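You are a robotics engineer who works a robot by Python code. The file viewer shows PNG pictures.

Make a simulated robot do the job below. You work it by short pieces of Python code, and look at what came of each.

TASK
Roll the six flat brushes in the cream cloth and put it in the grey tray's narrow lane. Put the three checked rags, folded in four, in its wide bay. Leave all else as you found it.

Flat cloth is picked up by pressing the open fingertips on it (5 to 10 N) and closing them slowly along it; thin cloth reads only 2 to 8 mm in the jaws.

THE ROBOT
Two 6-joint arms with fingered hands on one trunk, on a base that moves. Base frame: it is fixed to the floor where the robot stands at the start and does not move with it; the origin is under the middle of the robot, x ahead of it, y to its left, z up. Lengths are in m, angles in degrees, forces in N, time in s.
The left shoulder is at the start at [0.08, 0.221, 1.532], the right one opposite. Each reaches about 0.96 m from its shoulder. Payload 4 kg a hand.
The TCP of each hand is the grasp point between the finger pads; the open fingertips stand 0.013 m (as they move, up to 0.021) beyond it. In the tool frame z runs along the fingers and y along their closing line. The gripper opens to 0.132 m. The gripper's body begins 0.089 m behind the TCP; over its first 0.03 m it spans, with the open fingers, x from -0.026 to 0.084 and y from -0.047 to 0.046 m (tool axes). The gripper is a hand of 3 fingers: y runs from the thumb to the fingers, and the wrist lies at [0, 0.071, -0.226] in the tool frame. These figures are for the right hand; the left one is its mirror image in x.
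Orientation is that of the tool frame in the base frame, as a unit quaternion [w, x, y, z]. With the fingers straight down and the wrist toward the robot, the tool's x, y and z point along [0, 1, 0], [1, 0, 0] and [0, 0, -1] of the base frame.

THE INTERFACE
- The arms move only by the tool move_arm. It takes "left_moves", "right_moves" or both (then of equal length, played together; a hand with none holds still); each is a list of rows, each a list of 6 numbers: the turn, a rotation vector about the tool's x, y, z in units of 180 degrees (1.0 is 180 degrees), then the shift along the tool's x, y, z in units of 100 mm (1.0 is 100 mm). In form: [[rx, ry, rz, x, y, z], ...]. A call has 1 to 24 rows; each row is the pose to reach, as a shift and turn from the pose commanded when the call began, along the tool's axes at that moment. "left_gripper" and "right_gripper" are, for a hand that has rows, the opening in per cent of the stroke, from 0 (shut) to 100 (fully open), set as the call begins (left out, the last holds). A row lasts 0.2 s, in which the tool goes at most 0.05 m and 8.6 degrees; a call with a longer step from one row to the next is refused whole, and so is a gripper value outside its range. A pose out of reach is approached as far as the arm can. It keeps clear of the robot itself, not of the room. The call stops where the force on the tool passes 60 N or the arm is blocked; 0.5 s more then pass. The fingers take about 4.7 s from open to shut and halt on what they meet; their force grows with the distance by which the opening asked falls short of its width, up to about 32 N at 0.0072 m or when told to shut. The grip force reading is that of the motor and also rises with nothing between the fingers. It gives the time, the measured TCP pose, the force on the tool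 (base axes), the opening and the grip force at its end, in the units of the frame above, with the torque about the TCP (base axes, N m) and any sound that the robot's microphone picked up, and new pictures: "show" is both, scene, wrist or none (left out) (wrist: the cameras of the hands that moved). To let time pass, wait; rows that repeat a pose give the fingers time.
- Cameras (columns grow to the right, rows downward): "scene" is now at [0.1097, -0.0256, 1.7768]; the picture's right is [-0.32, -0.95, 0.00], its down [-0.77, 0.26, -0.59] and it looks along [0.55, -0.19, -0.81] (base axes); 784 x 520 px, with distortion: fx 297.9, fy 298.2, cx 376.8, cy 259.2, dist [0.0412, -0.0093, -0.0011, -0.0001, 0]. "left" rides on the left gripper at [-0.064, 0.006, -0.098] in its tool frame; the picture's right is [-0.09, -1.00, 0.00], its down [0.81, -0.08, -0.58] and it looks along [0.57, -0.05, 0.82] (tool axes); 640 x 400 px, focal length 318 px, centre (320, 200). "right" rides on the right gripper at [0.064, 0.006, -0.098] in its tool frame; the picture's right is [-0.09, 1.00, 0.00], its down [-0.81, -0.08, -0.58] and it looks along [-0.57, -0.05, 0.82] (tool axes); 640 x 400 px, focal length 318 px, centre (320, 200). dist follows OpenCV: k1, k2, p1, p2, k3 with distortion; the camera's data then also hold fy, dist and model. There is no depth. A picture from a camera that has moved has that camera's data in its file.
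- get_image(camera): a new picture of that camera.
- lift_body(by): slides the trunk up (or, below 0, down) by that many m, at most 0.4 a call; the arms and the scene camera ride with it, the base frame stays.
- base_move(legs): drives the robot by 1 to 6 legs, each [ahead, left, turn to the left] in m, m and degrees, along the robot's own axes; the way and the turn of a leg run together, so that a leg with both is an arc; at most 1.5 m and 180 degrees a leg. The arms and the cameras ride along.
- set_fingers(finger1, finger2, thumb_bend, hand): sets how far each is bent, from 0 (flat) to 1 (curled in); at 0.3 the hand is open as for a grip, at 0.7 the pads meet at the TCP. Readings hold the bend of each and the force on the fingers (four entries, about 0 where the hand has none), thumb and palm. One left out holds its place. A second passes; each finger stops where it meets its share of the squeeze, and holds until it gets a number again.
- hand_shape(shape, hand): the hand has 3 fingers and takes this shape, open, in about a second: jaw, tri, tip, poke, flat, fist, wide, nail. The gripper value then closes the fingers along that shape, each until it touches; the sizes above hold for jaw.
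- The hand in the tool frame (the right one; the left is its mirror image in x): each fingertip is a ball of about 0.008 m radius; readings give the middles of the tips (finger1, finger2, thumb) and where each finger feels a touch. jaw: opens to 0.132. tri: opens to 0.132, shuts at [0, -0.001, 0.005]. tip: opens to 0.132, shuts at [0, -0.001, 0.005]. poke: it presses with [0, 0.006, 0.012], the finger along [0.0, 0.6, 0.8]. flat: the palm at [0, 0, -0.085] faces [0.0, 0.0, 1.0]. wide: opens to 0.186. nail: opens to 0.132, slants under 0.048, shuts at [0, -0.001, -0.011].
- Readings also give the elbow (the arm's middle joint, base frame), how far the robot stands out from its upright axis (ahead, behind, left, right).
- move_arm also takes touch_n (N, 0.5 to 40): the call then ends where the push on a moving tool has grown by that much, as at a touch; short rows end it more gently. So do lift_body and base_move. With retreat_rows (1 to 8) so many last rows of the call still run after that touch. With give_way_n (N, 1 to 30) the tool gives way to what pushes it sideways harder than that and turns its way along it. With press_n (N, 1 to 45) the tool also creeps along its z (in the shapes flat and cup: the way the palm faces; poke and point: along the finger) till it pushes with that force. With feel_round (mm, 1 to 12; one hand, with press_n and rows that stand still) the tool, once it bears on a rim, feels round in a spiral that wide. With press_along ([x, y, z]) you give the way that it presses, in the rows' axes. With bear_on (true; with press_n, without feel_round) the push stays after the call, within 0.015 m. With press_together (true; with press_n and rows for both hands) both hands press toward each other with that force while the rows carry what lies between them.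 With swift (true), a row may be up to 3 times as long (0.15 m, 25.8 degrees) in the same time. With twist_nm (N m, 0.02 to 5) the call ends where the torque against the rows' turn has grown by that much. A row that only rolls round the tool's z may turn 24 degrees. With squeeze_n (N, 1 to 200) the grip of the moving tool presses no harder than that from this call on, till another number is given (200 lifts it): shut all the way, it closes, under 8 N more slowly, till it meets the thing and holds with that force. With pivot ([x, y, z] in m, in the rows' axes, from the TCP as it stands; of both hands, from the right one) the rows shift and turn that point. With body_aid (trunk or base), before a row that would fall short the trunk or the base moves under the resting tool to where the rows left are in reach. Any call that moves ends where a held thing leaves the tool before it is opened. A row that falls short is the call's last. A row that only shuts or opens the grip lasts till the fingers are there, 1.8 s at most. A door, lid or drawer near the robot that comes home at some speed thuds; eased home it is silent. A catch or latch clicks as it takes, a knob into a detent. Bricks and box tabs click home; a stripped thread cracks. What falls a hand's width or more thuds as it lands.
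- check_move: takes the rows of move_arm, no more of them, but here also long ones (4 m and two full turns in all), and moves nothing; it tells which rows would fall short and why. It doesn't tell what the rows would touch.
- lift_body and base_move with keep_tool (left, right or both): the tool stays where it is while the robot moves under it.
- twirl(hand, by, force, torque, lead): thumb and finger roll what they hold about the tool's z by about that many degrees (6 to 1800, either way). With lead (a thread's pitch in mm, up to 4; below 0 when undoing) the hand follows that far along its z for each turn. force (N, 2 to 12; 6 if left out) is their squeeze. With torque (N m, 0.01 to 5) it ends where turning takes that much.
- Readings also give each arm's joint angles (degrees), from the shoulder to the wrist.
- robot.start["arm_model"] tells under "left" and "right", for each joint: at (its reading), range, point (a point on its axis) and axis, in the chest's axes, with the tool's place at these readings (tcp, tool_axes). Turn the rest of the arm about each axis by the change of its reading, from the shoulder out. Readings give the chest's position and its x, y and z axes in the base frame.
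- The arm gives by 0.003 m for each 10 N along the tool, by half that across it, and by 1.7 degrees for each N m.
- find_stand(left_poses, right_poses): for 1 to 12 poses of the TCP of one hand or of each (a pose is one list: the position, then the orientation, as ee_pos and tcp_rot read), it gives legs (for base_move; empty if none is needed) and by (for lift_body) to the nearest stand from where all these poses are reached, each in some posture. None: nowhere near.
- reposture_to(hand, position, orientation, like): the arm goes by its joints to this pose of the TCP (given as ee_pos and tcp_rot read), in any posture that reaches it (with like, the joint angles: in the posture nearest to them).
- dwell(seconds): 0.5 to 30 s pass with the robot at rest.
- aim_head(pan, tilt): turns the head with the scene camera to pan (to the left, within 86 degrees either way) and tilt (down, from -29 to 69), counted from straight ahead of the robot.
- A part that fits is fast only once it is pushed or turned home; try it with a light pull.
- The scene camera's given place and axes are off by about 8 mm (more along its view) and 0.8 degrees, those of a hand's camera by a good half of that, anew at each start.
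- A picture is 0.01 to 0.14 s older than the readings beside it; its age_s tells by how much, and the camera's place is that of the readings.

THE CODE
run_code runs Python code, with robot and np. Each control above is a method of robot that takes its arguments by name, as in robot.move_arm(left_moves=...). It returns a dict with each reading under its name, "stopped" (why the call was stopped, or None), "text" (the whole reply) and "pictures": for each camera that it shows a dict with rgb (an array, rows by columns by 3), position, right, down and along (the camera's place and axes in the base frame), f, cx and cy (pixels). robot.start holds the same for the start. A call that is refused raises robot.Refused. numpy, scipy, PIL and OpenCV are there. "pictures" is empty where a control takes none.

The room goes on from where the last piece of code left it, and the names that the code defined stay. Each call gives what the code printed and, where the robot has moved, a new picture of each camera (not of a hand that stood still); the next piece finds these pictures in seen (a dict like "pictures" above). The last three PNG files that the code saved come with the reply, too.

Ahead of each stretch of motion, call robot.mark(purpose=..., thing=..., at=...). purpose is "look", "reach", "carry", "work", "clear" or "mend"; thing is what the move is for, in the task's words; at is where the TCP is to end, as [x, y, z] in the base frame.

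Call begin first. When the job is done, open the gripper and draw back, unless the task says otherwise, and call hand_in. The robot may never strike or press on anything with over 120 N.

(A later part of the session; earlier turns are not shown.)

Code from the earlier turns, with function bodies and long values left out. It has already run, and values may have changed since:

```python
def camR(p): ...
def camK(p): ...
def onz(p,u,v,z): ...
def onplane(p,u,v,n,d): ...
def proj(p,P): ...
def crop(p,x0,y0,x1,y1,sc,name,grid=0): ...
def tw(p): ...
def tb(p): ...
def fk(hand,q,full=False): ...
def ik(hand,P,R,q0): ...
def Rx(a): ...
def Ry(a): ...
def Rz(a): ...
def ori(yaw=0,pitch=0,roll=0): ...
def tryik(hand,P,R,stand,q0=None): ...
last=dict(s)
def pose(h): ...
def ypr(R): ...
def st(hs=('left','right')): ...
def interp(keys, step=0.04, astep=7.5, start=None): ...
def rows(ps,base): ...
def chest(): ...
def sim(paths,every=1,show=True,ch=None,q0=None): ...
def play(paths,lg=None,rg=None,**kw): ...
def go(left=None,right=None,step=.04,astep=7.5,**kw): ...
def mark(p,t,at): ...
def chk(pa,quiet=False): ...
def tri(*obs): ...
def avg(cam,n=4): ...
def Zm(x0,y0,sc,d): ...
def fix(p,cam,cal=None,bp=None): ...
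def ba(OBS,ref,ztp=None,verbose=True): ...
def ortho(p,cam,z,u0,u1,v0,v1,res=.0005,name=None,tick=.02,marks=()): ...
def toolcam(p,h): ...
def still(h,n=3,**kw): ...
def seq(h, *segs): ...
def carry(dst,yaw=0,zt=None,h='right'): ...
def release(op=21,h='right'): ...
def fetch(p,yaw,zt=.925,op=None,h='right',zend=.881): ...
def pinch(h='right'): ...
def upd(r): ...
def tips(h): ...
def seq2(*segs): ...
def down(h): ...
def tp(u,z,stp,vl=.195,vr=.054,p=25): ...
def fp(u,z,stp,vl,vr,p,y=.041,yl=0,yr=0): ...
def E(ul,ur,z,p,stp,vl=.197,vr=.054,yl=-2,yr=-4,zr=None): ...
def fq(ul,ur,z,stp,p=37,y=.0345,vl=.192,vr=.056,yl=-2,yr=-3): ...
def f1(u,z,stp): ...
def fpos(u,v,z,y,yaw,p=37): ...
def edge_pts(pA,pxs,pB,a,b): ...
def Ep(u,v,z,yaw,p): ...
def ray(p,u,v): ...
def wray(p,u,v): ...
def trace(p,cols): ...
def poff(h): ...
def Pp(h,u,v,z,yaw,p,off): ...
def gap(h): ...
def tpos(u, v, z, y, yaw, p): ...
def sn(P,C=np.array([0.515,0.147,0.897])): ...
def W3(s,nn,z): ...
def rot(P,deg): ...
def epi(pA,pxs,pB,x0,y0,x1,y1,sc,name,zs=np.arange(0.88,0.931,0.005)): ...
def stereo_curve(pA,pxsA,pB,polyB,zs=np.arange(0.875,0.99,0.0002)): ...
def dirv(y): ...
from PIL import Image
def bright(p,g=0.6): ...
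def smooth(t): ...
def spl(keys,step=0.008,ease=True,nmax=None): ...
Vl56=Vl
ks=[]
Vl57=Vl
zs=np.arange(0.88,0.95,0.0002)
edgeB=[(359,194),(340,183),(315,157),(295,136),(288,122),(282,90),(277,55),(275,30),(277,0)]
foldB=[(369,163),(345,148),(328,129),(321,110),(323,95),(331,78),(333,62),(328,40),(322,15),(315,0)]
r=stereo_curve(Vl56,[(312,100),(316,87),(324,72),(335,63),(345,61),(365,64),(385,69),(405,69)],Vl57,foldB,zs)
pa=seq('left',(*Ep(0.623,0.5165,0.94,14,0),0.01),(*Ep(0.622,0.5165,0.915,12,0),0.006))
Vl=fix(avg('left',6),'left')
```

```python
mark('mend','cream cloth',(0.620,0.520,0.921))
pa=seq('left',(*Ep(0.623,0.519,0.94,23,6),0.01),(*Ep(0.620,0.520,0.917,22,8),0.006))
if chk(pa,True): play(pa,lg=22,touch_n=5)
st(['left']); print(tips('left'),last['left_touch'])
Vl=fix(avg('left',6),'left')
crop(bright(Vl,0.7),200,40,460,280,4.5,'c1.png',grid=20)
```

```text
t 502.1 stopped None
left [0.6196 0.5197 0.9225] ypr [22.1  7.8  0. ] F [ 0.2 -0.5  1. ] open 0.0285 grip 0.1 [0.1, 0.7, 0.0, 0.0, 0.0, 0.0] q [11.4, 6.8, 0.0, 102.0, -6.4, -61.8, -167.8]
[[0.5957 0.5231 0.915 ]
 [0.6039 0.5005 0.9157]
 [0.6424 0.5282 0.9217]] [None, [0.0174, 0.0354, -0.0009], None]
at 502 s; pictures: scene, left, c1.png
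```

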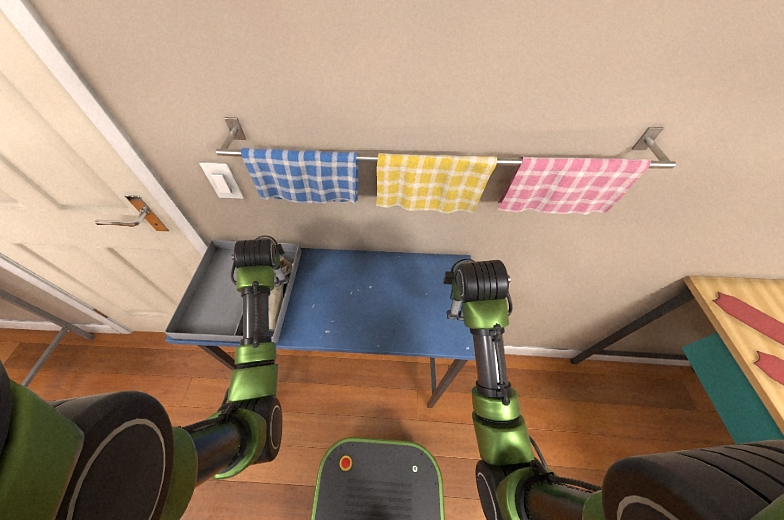

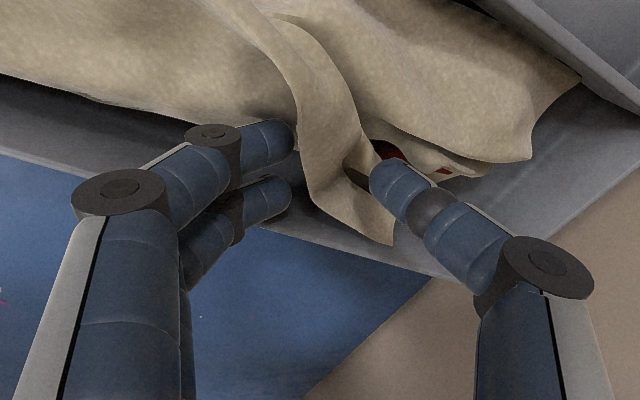

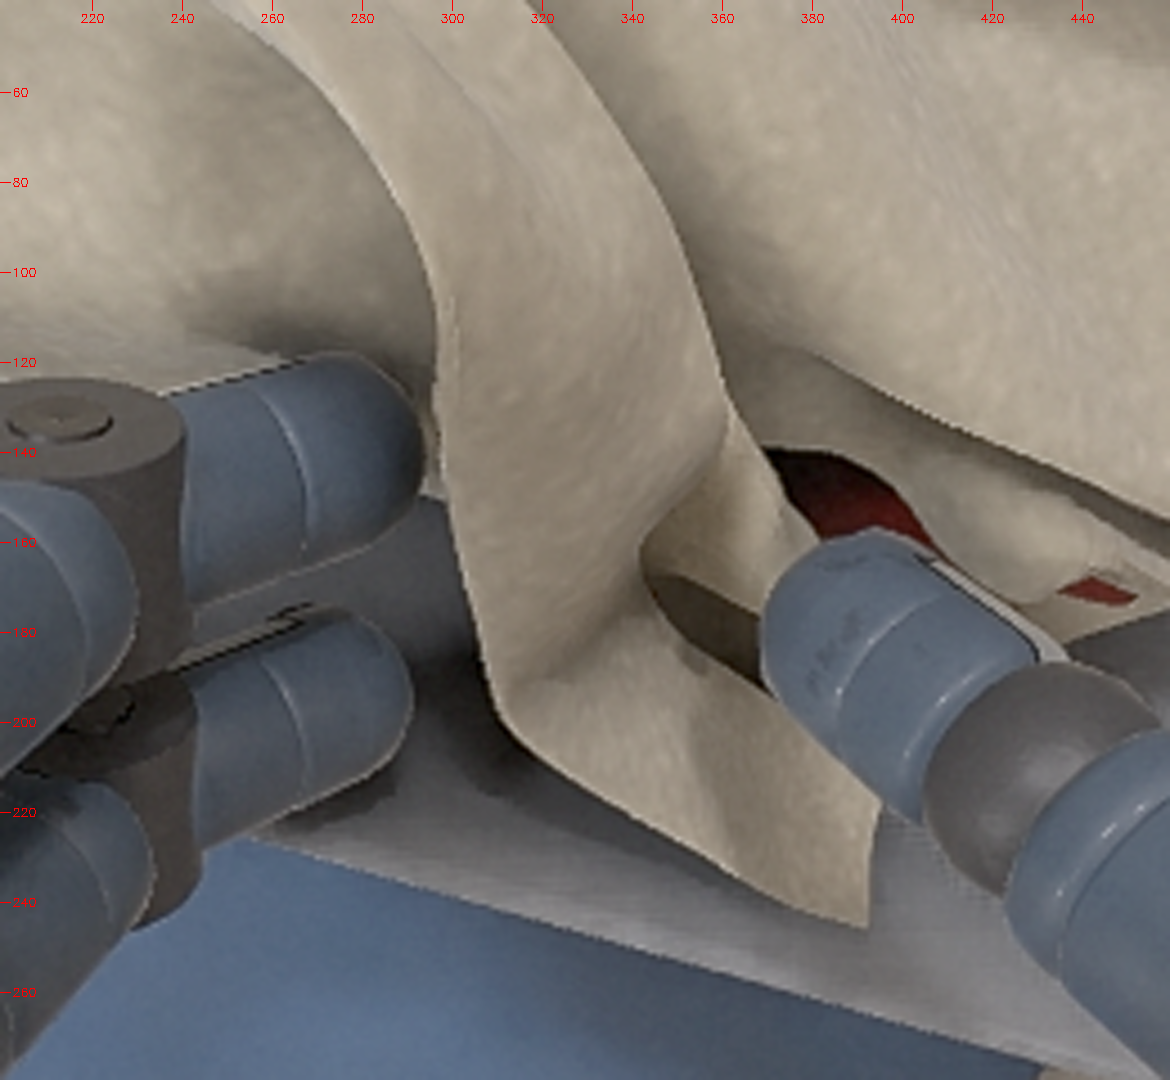

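```python
ks=[(0.621,0.520,0.917,23,8),(0.6225,0.519,0.916,25,7),(0.624,0.518,0.915,27,6),(0.625,0.517,0.9145,28,5)]
pa={'left':[Ep(*k_) for k_ in ks]+[Ep(*ks[-1])]*5}
play(pa,lg=0)
st(['left']); print(tips('left'),gap('left'),last['left_touch'])
Vl=fix(avg('left',6),'left')
crop(bright(Vl,0.7),200,40,460,280,4.5,'c1.png',grid=20)
```

```text
t 504.2 stopped None
left [0.6247 0.517  0.9191] ypr [27.9  5.3 -0.1] F [-0.6 -0.3  0.2] open 0.0 grip 32.3 [0.0, 0.1, 0.0, 0.0, 0.0, 0.0] q [9.9, 9.1, 0.0, 99.2, -11.8, -65.1, -160.4]
[[0.6169 0.5262 0.9121]
 [0.6275 0.5048 0.914 ]
 [0.6295 0.5196 0.9156]] 0.0088 None
at 504 s; pictures: scene, left, c1.png
```

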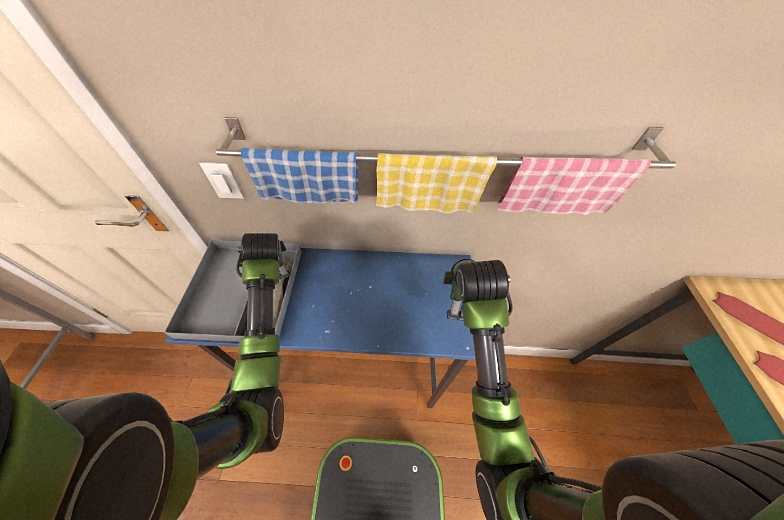

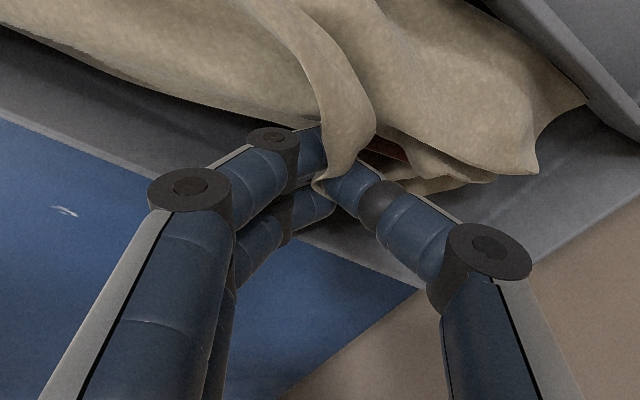

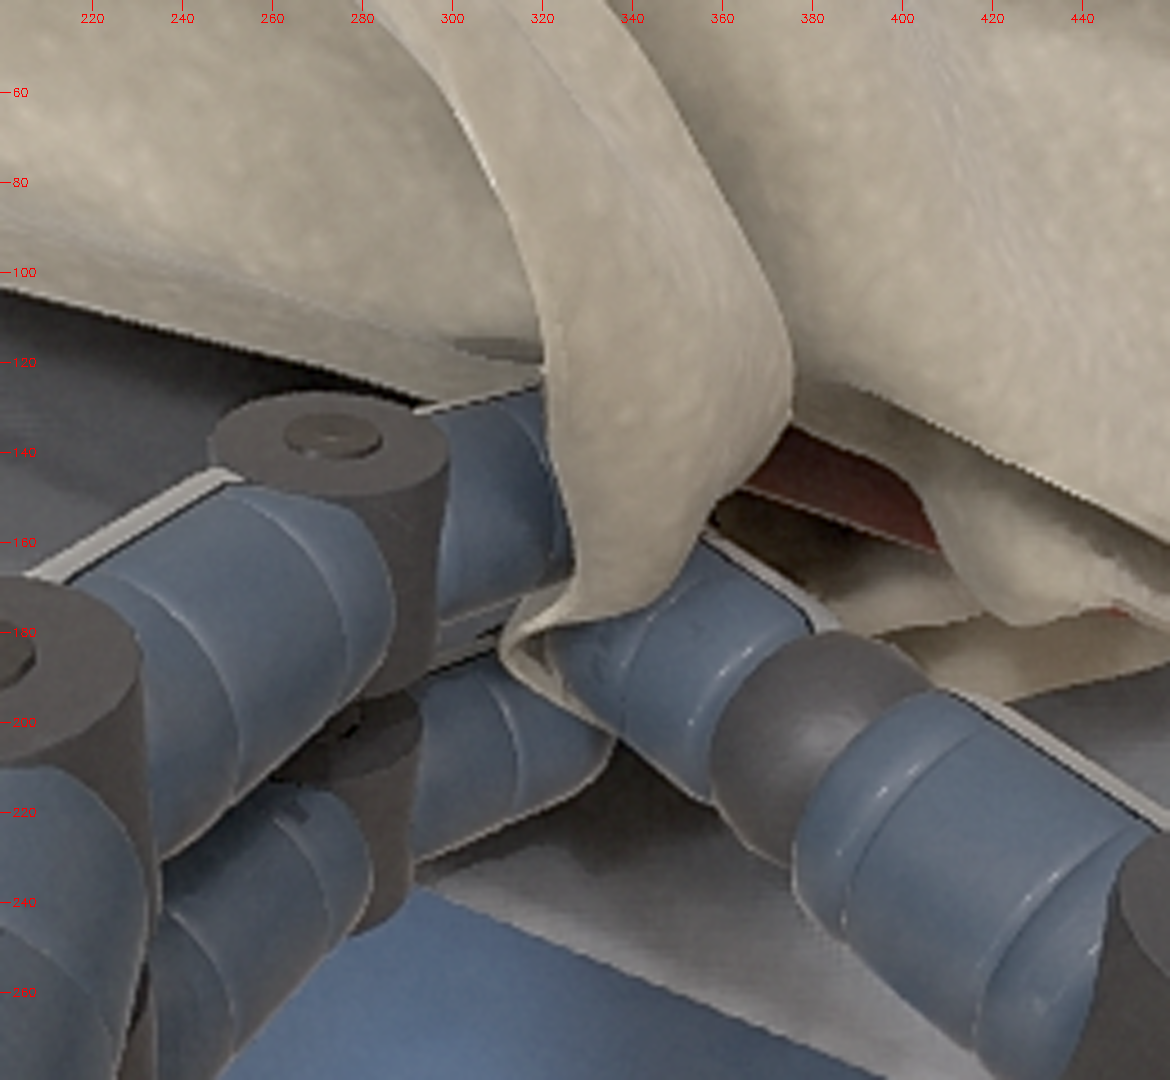

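```python
offL,cL=poff('left'); print(cL)
mark('work','cream cloth',(0.652,0.55,0.955))
ks=[]
for i in range(1,13):
    s=0.5*i/12+0.5*smooth(i/12)
    ks.append((cL[0]+(0.650-cL[0])*s, cL[1]+(0.546-cL[1])*s**1.7, cL[2]+(0.952-cL[2])*(1-(1-s)**2), 28+60*s, 5+11*s))
pa={'left':[Pp('left',*k_,offL) for k_ in ks]}
if chk(pa,True): play(pa)
st(['left']); print(gap('left'))
Vl=fix(avg('left',6),'left'); S=fix(avg('scene'),'scene')
crop(bright(Vl,0.7),180,0,500,300,3.7,'c1.png',grid=20)
crop(S,220,220,330,340,8,'c2.png',grid=10)
```

```text
[0.6259 0.5176 0.9143]
t 507.2 stopped None
left [0.6481 0.5451 0.9567] ypr [88.2 15.8  0.2] F [ 0.5 -1.6 -0.3] open 0.0 grip 32.0 [0.0, 0.0, 0.0, 0.1, 0.0, 0.1] q [7.7, 16.4, 0.0, 95.4, -37.4, -88.7, -100.8]
0.0084
at 508 s; pictures: scene, left, c1.png, c2.png
```

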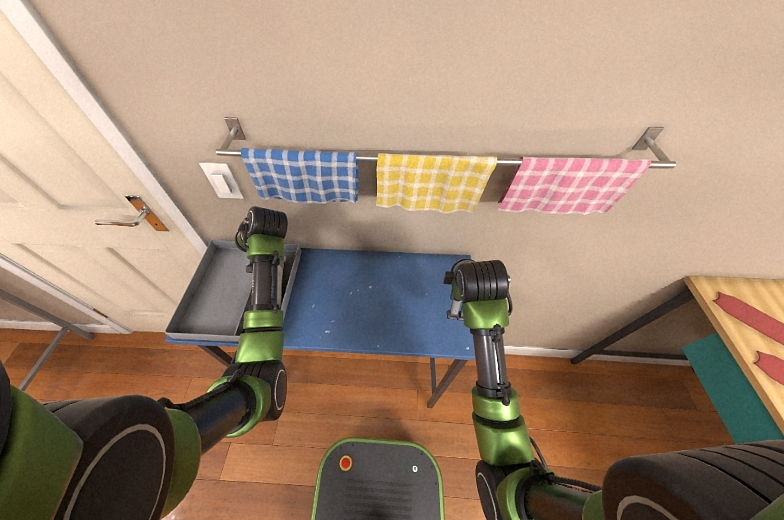

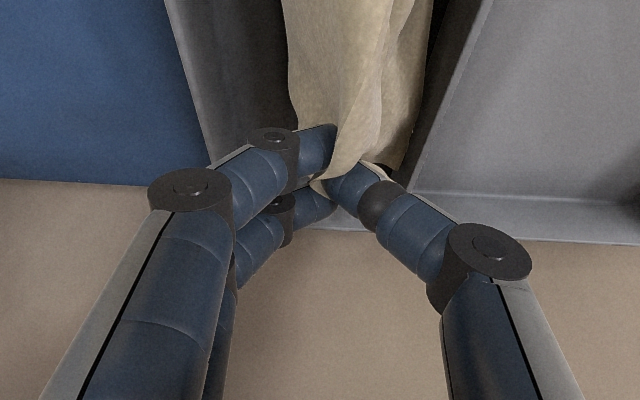

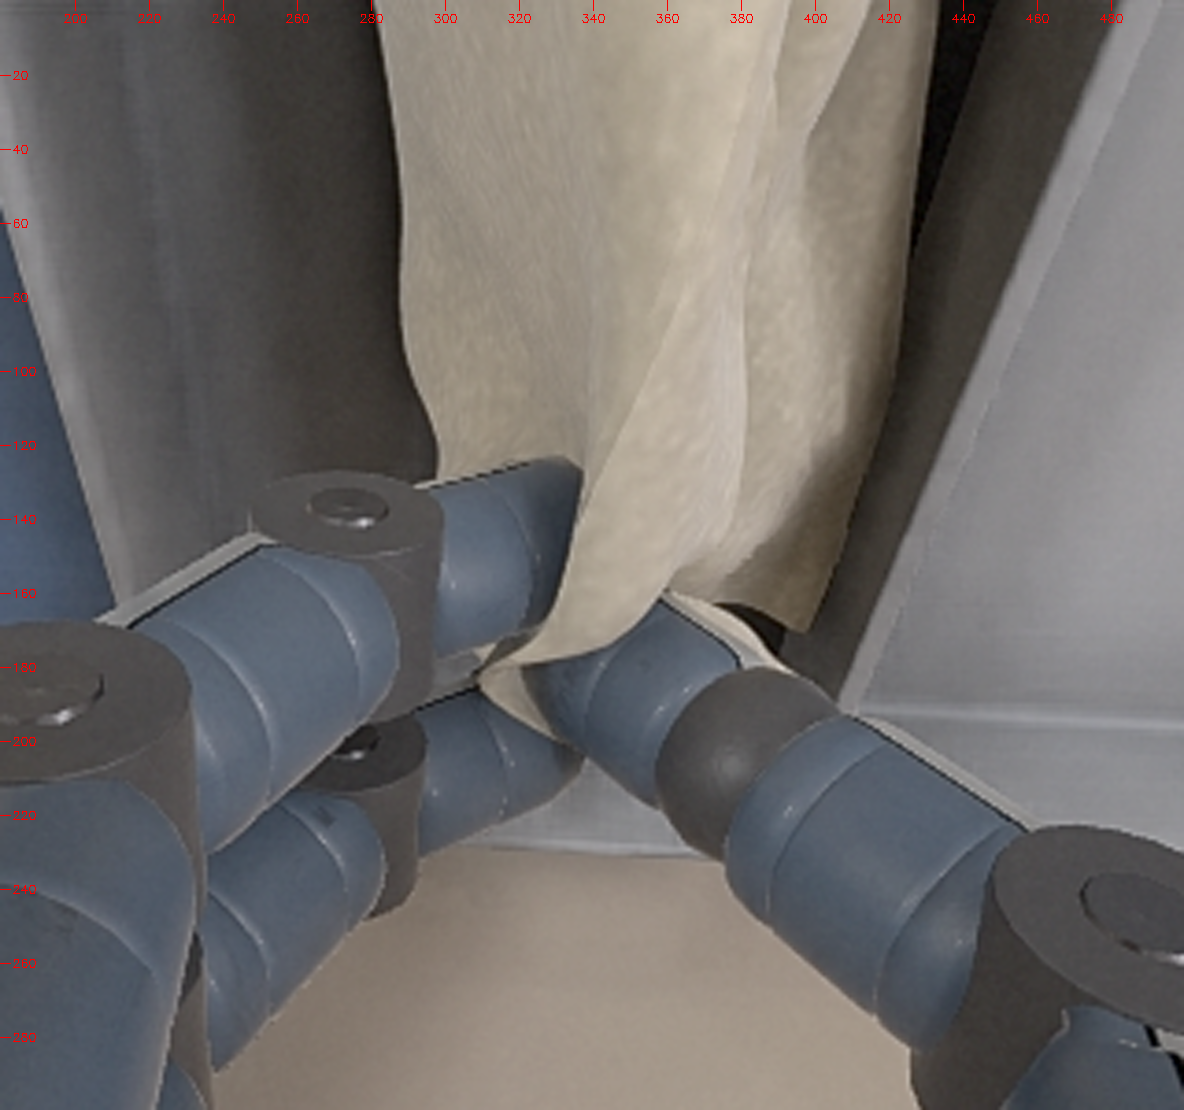

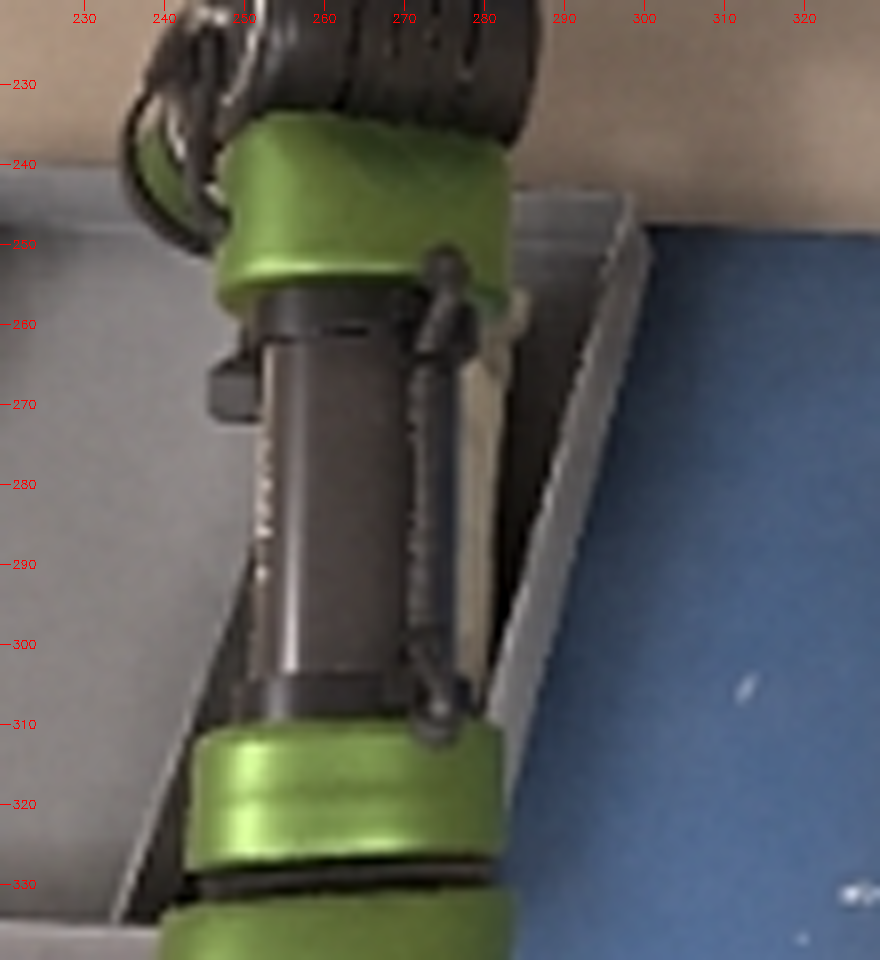

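```python
offL,cL=poff('left'); print(cL)
mark('work','cream cloth',(0.654,0.578,0.935))
keys=[(*cL,88,16),(0.653,0.563,0.946,91,16),(0.654,0.579,0.932,93,16)]
pa={'left':[Pp('left',*k_,offL) for k_ in spl(keys,0.007)]}
if chk(pa,True): play(pa)
st(['left']); print(gap('left'))
Vl=fix(avg('left',6),'left'); S=fix(avg('scene'),'scene')
crop(bright(Vl,0.7),180,0,500,300,3.7,'c1.png',grid=20)
crop(S,220,220,330,340,8,'c2.png',grid=10)
```

```text
[0.6492 0.5462 0.9521]
t 509.8 stopped None
left [0.653  0.5779 0.9366] ypr [93.  16.3 -0. ] F [ 0.3 -1.6 -0.6] open 0.0 grip 32.1 [0.0, 0.0, 0.0, 0.1, 0.0, 0.0] q [11.5, 17.8, 0.0, 90.1, -36.4, -86.1, -97.4]
0.0084
at 510 s; pictures: scene, left, c1.png, c2.png
```

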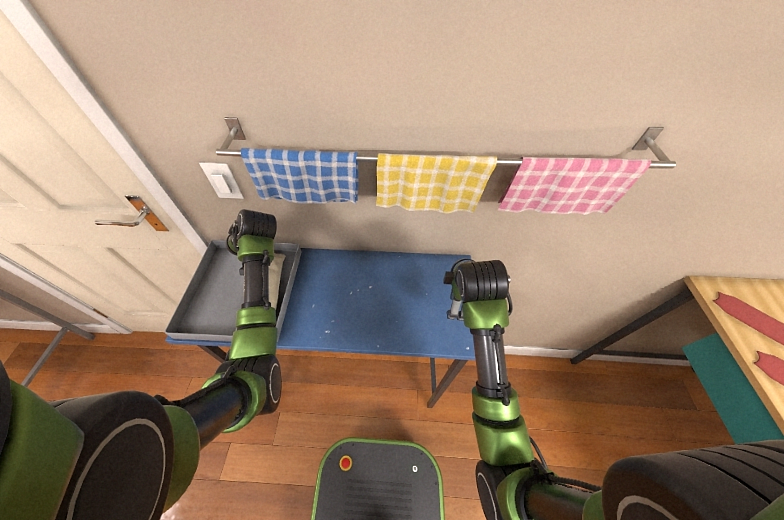

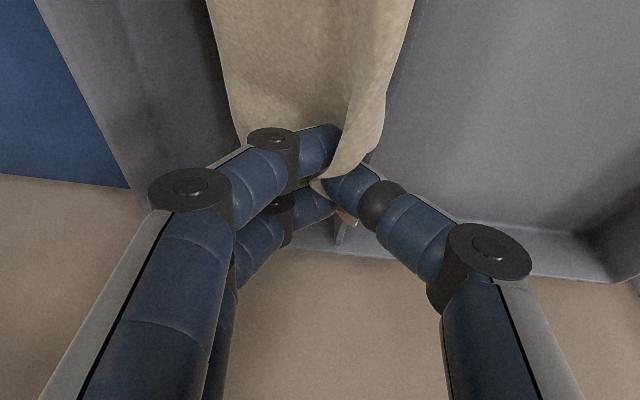

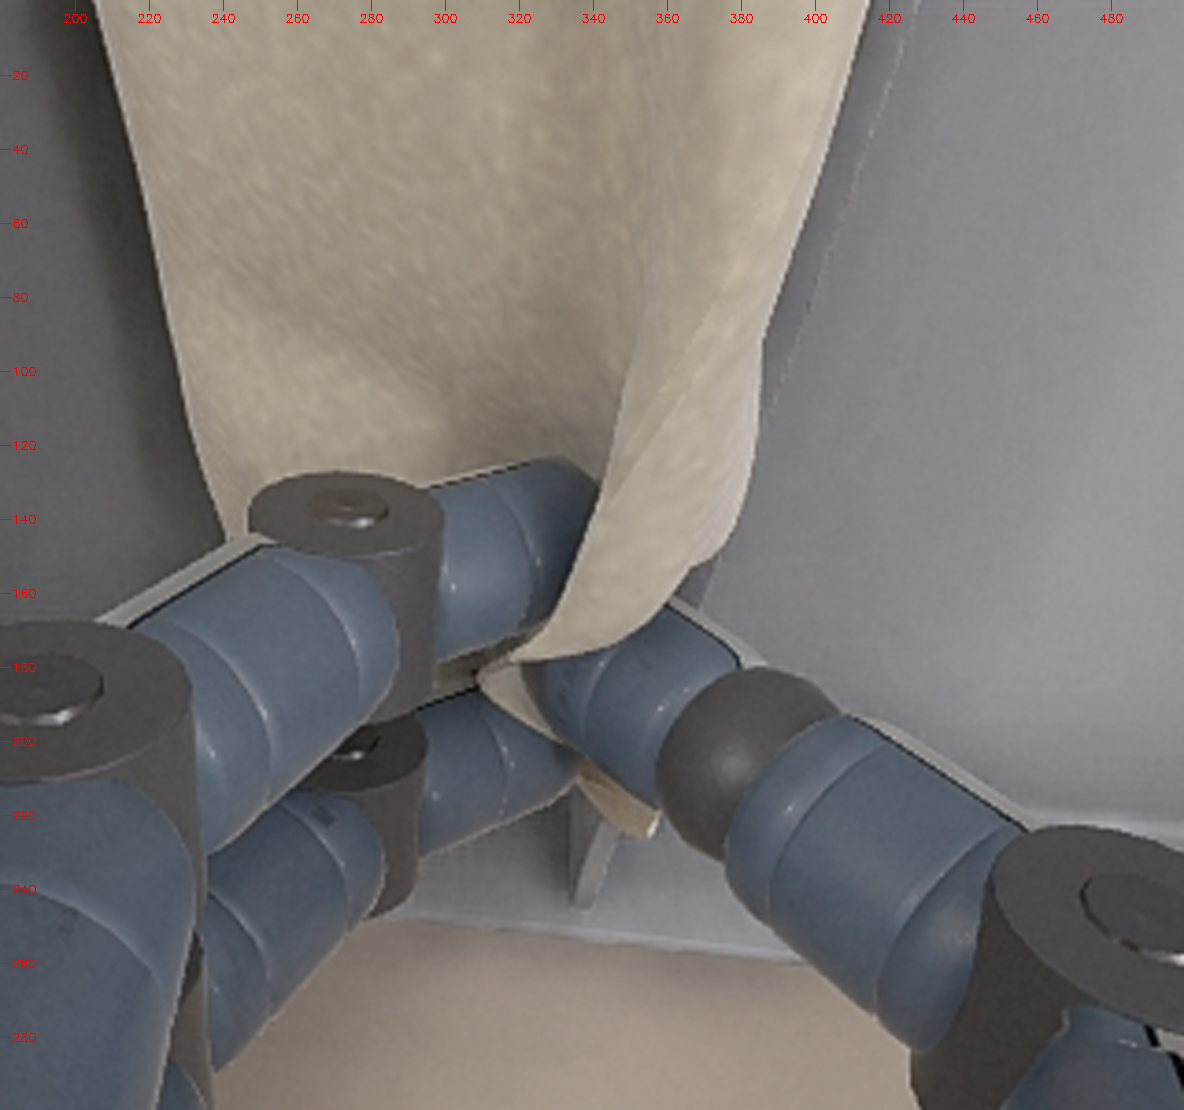

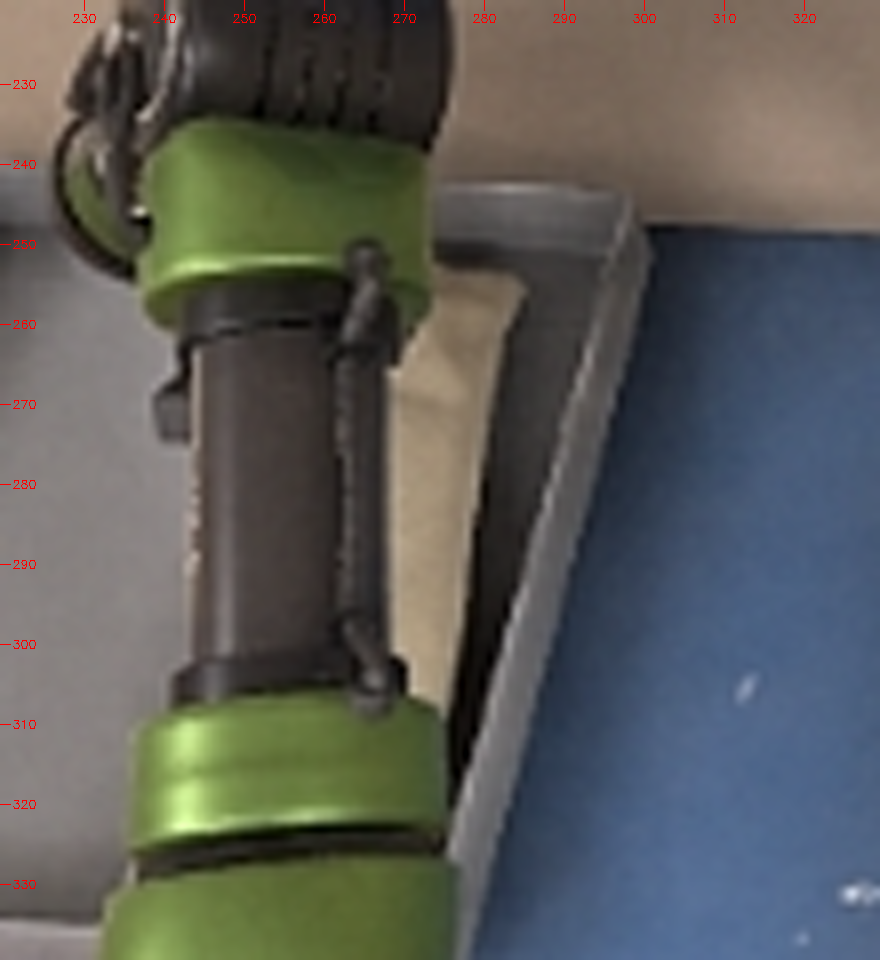

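```python
offL,cL=poff('left'); print(cL)
mark('clear','cream cloth',(0.60,0.585,1.0))
pa=seq('left',(*Pp('left',0.655,0.573,0.929,93,16,offL),0.004))
play(pa)
pa={'left':[Pp('left',0.655,0.573+0.0015*i,0.929+0.0005*i,93,16,offL) for i in range(1,5)]}
play(pa,lg=17)
keys=[(0.655,0.579,0.931,93,16),(0.655,0.592,0.935,93,16),(0.652,0.601,0.948,92,15),(0.63,0.602,0.975,91,11),(0.585,0.600,1.0,90,6)]
pa={'left':[Pp('left',*k_,offL) for k_ in spl(keys,0.012)]}
if chk(pa,True): play(pa)
st(['left']); print(gap('left'))
Vl=fix(avg('left',6),'left'); S=fix(avg('scene'),'scene')
crop(bright(Vl,0.7),100,0,420,300,3.7,'c1.png',grid=20)
crop(S,210,220,320,350,8,'c2.png',grid=10)
```

```text
[0.6541 0.5789 0.9319]
t 515.0 stopped None
left [0.5843 0.5987 1.0048] ypr [90.3  6.1 -0.3] F [ 0.5 -0.1 -0.6] open 0.023 grip 0.0 [0.0, 0.0, 0.0, 0.0, 0.1, 0.0] q [14.9, 17.6, 0.0, 103.7, -37.4, -100.8, -116.6]
0.0402
at 515 s; pictures: scene, left, c1.png, c2.png
```

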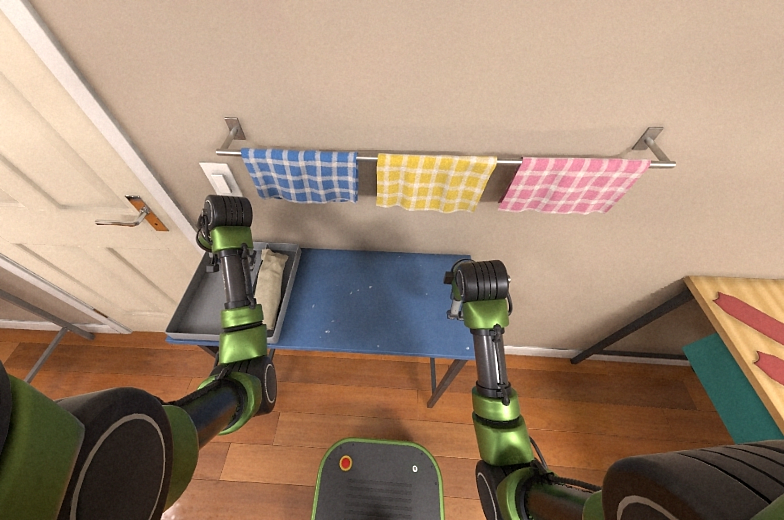

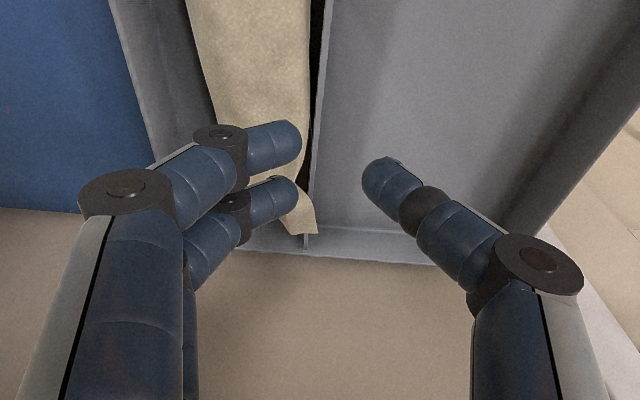

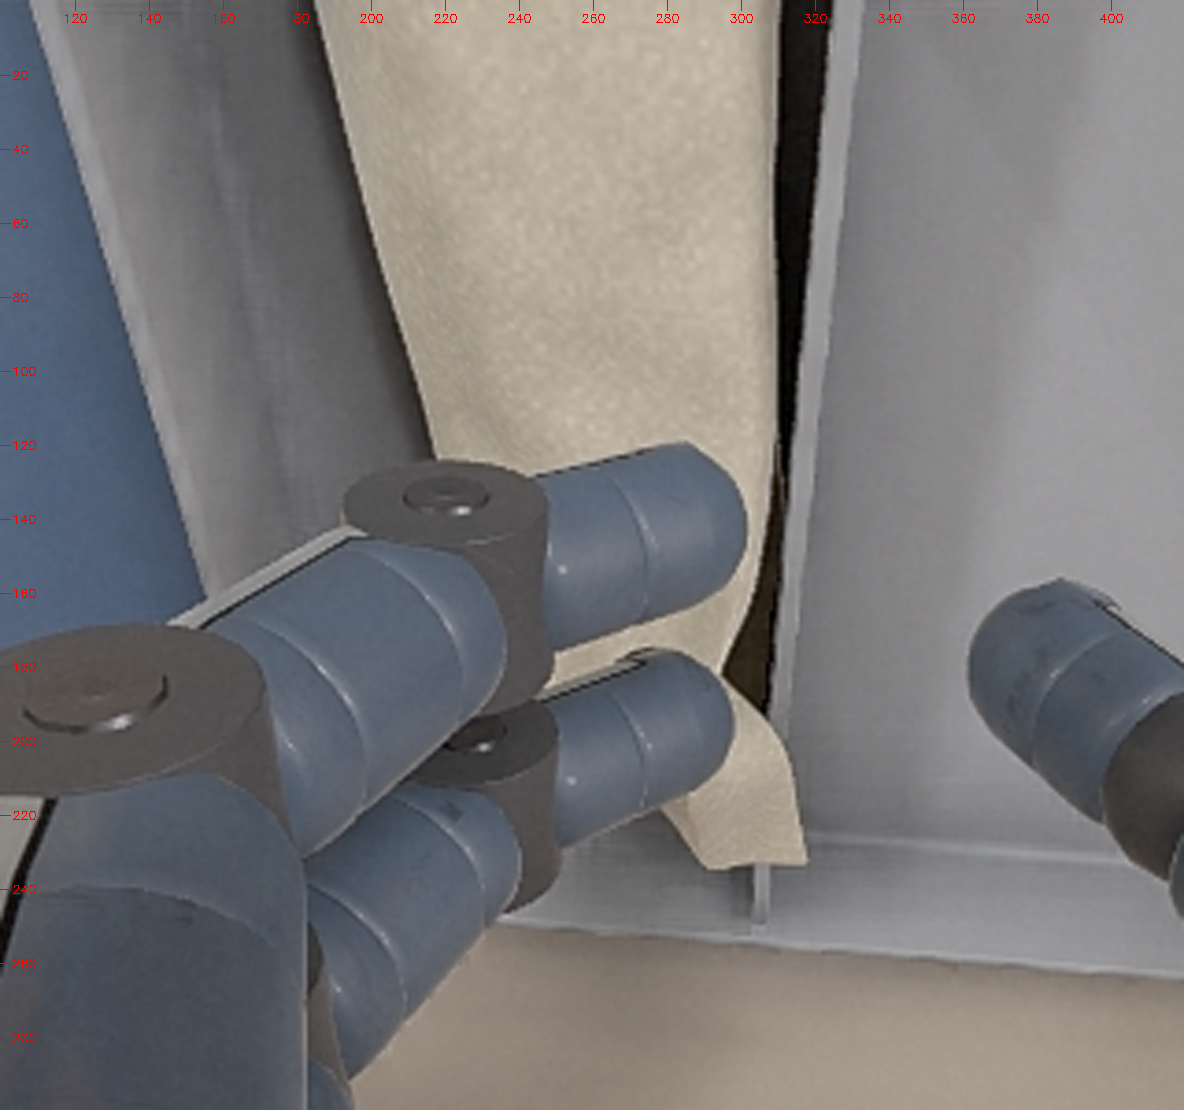

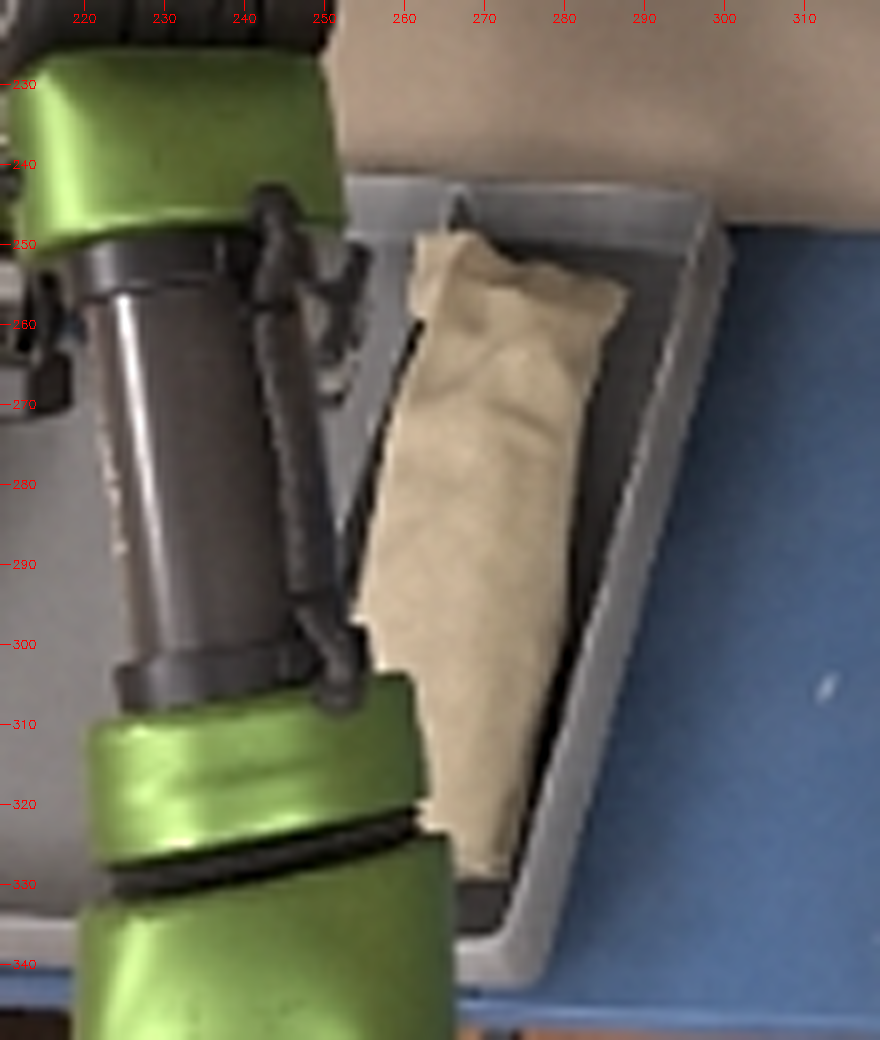

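```python
Vl58,S58=Vl,S
print(tri((Vl,317,233),(S,261.5,249)))
print([np.round(tw(onz(Vl,x,y,0.921))[:2],4).tolist() for x,y in [(317,233),(291,234),(308,194),(295,181),(303,160),(309,120),(310,0),(305,248),(329,0),(312,170)]])
ortho(S,None,0.91,0.38,0.78,0.44,0.82,0.0005,'c1.png')
```

```text
(array([0.7121, 0.6029, 0.9163]), [0.6, 0.1])
[[0.7076, 0.6028], [0.7117, 0.5815], [0.6666, 0.5922], [0.6557, 0.582], [0.6371, 0.5865], [0.6073, 0.5881], [0.5443, 0.5836], [0.7279, 0.5943], [0.5433, 0.5927], [0.6446, 0.5932]]
at 515 s; pictures: c1.png
```

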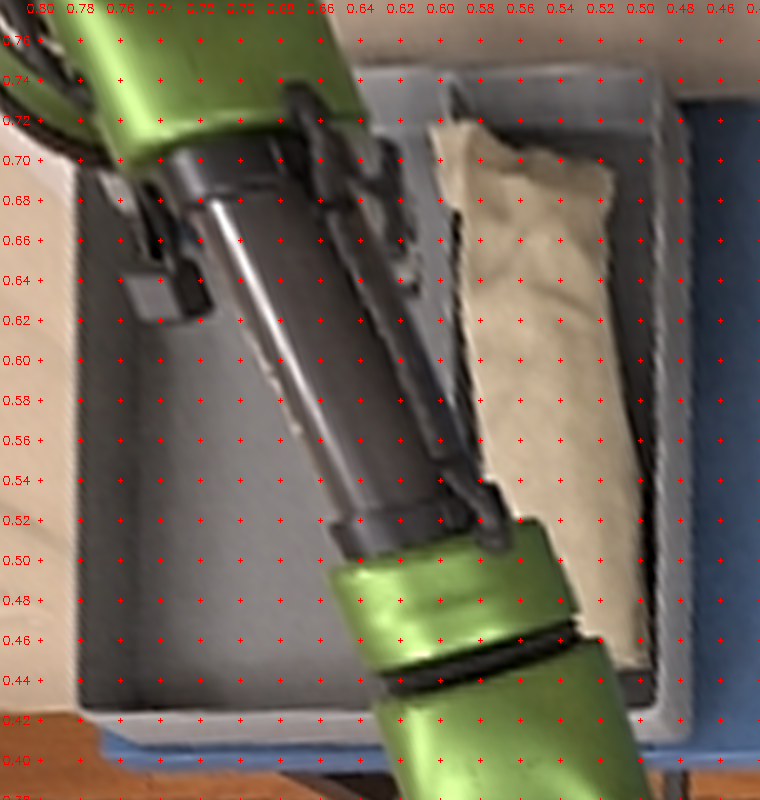

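```python
mark('work','cream cloth',(0.69,0.615,0.91))
y=0.0345
P0,_=pose('left')
keys=[(0.585,0.565,1.0,90,6),(0.65,0.577,0.972,90,18),(0.692,0.580,0.94,90,24),(0.695,0.580,0.925,90,24)]
pa={'left':[fpos(k_[0],k_[1],k_[2],y,k_[3],k_[4]) for k_ in spl(keys,0.018)]}
pb={'left':[fpos(0.695,0.580-0.0003*i,0.925-0.004*i,y,90,24) for i in range(1,6)]}
if chk({'left':pa['left']+pb['left']},True):
    play(pa,lg=40); play(pb,touch_n=4)
st(['left']); print(tips('left'),last['left_touch'])
Vl=fix(avg('left',6),'left')
crop(bright(Vl,0.7),150,0,470,300,3.7,'c1.png',grid=20)
```

```text
t 519.1 stopped None
left [0.6923 0.6135 0.9094] ypr [89.8 23.9 -0.2] F [ 0.4 -0.1  0.7] open 0.0528 grip 0.1 [0.0, 0.0, 0.1, 0.0, 0.0, 0.1] q [15.3, 19.5, 0.0, 81.2, -34.5, -70.4, -93.9]
[[0.6826 0.5794 0.9   ]
 [0.7047 0.5792 0.9099]
 [0.6941 0.6492 0.9053]] None
at 519 s; pictures: scene, left, c1.png
```

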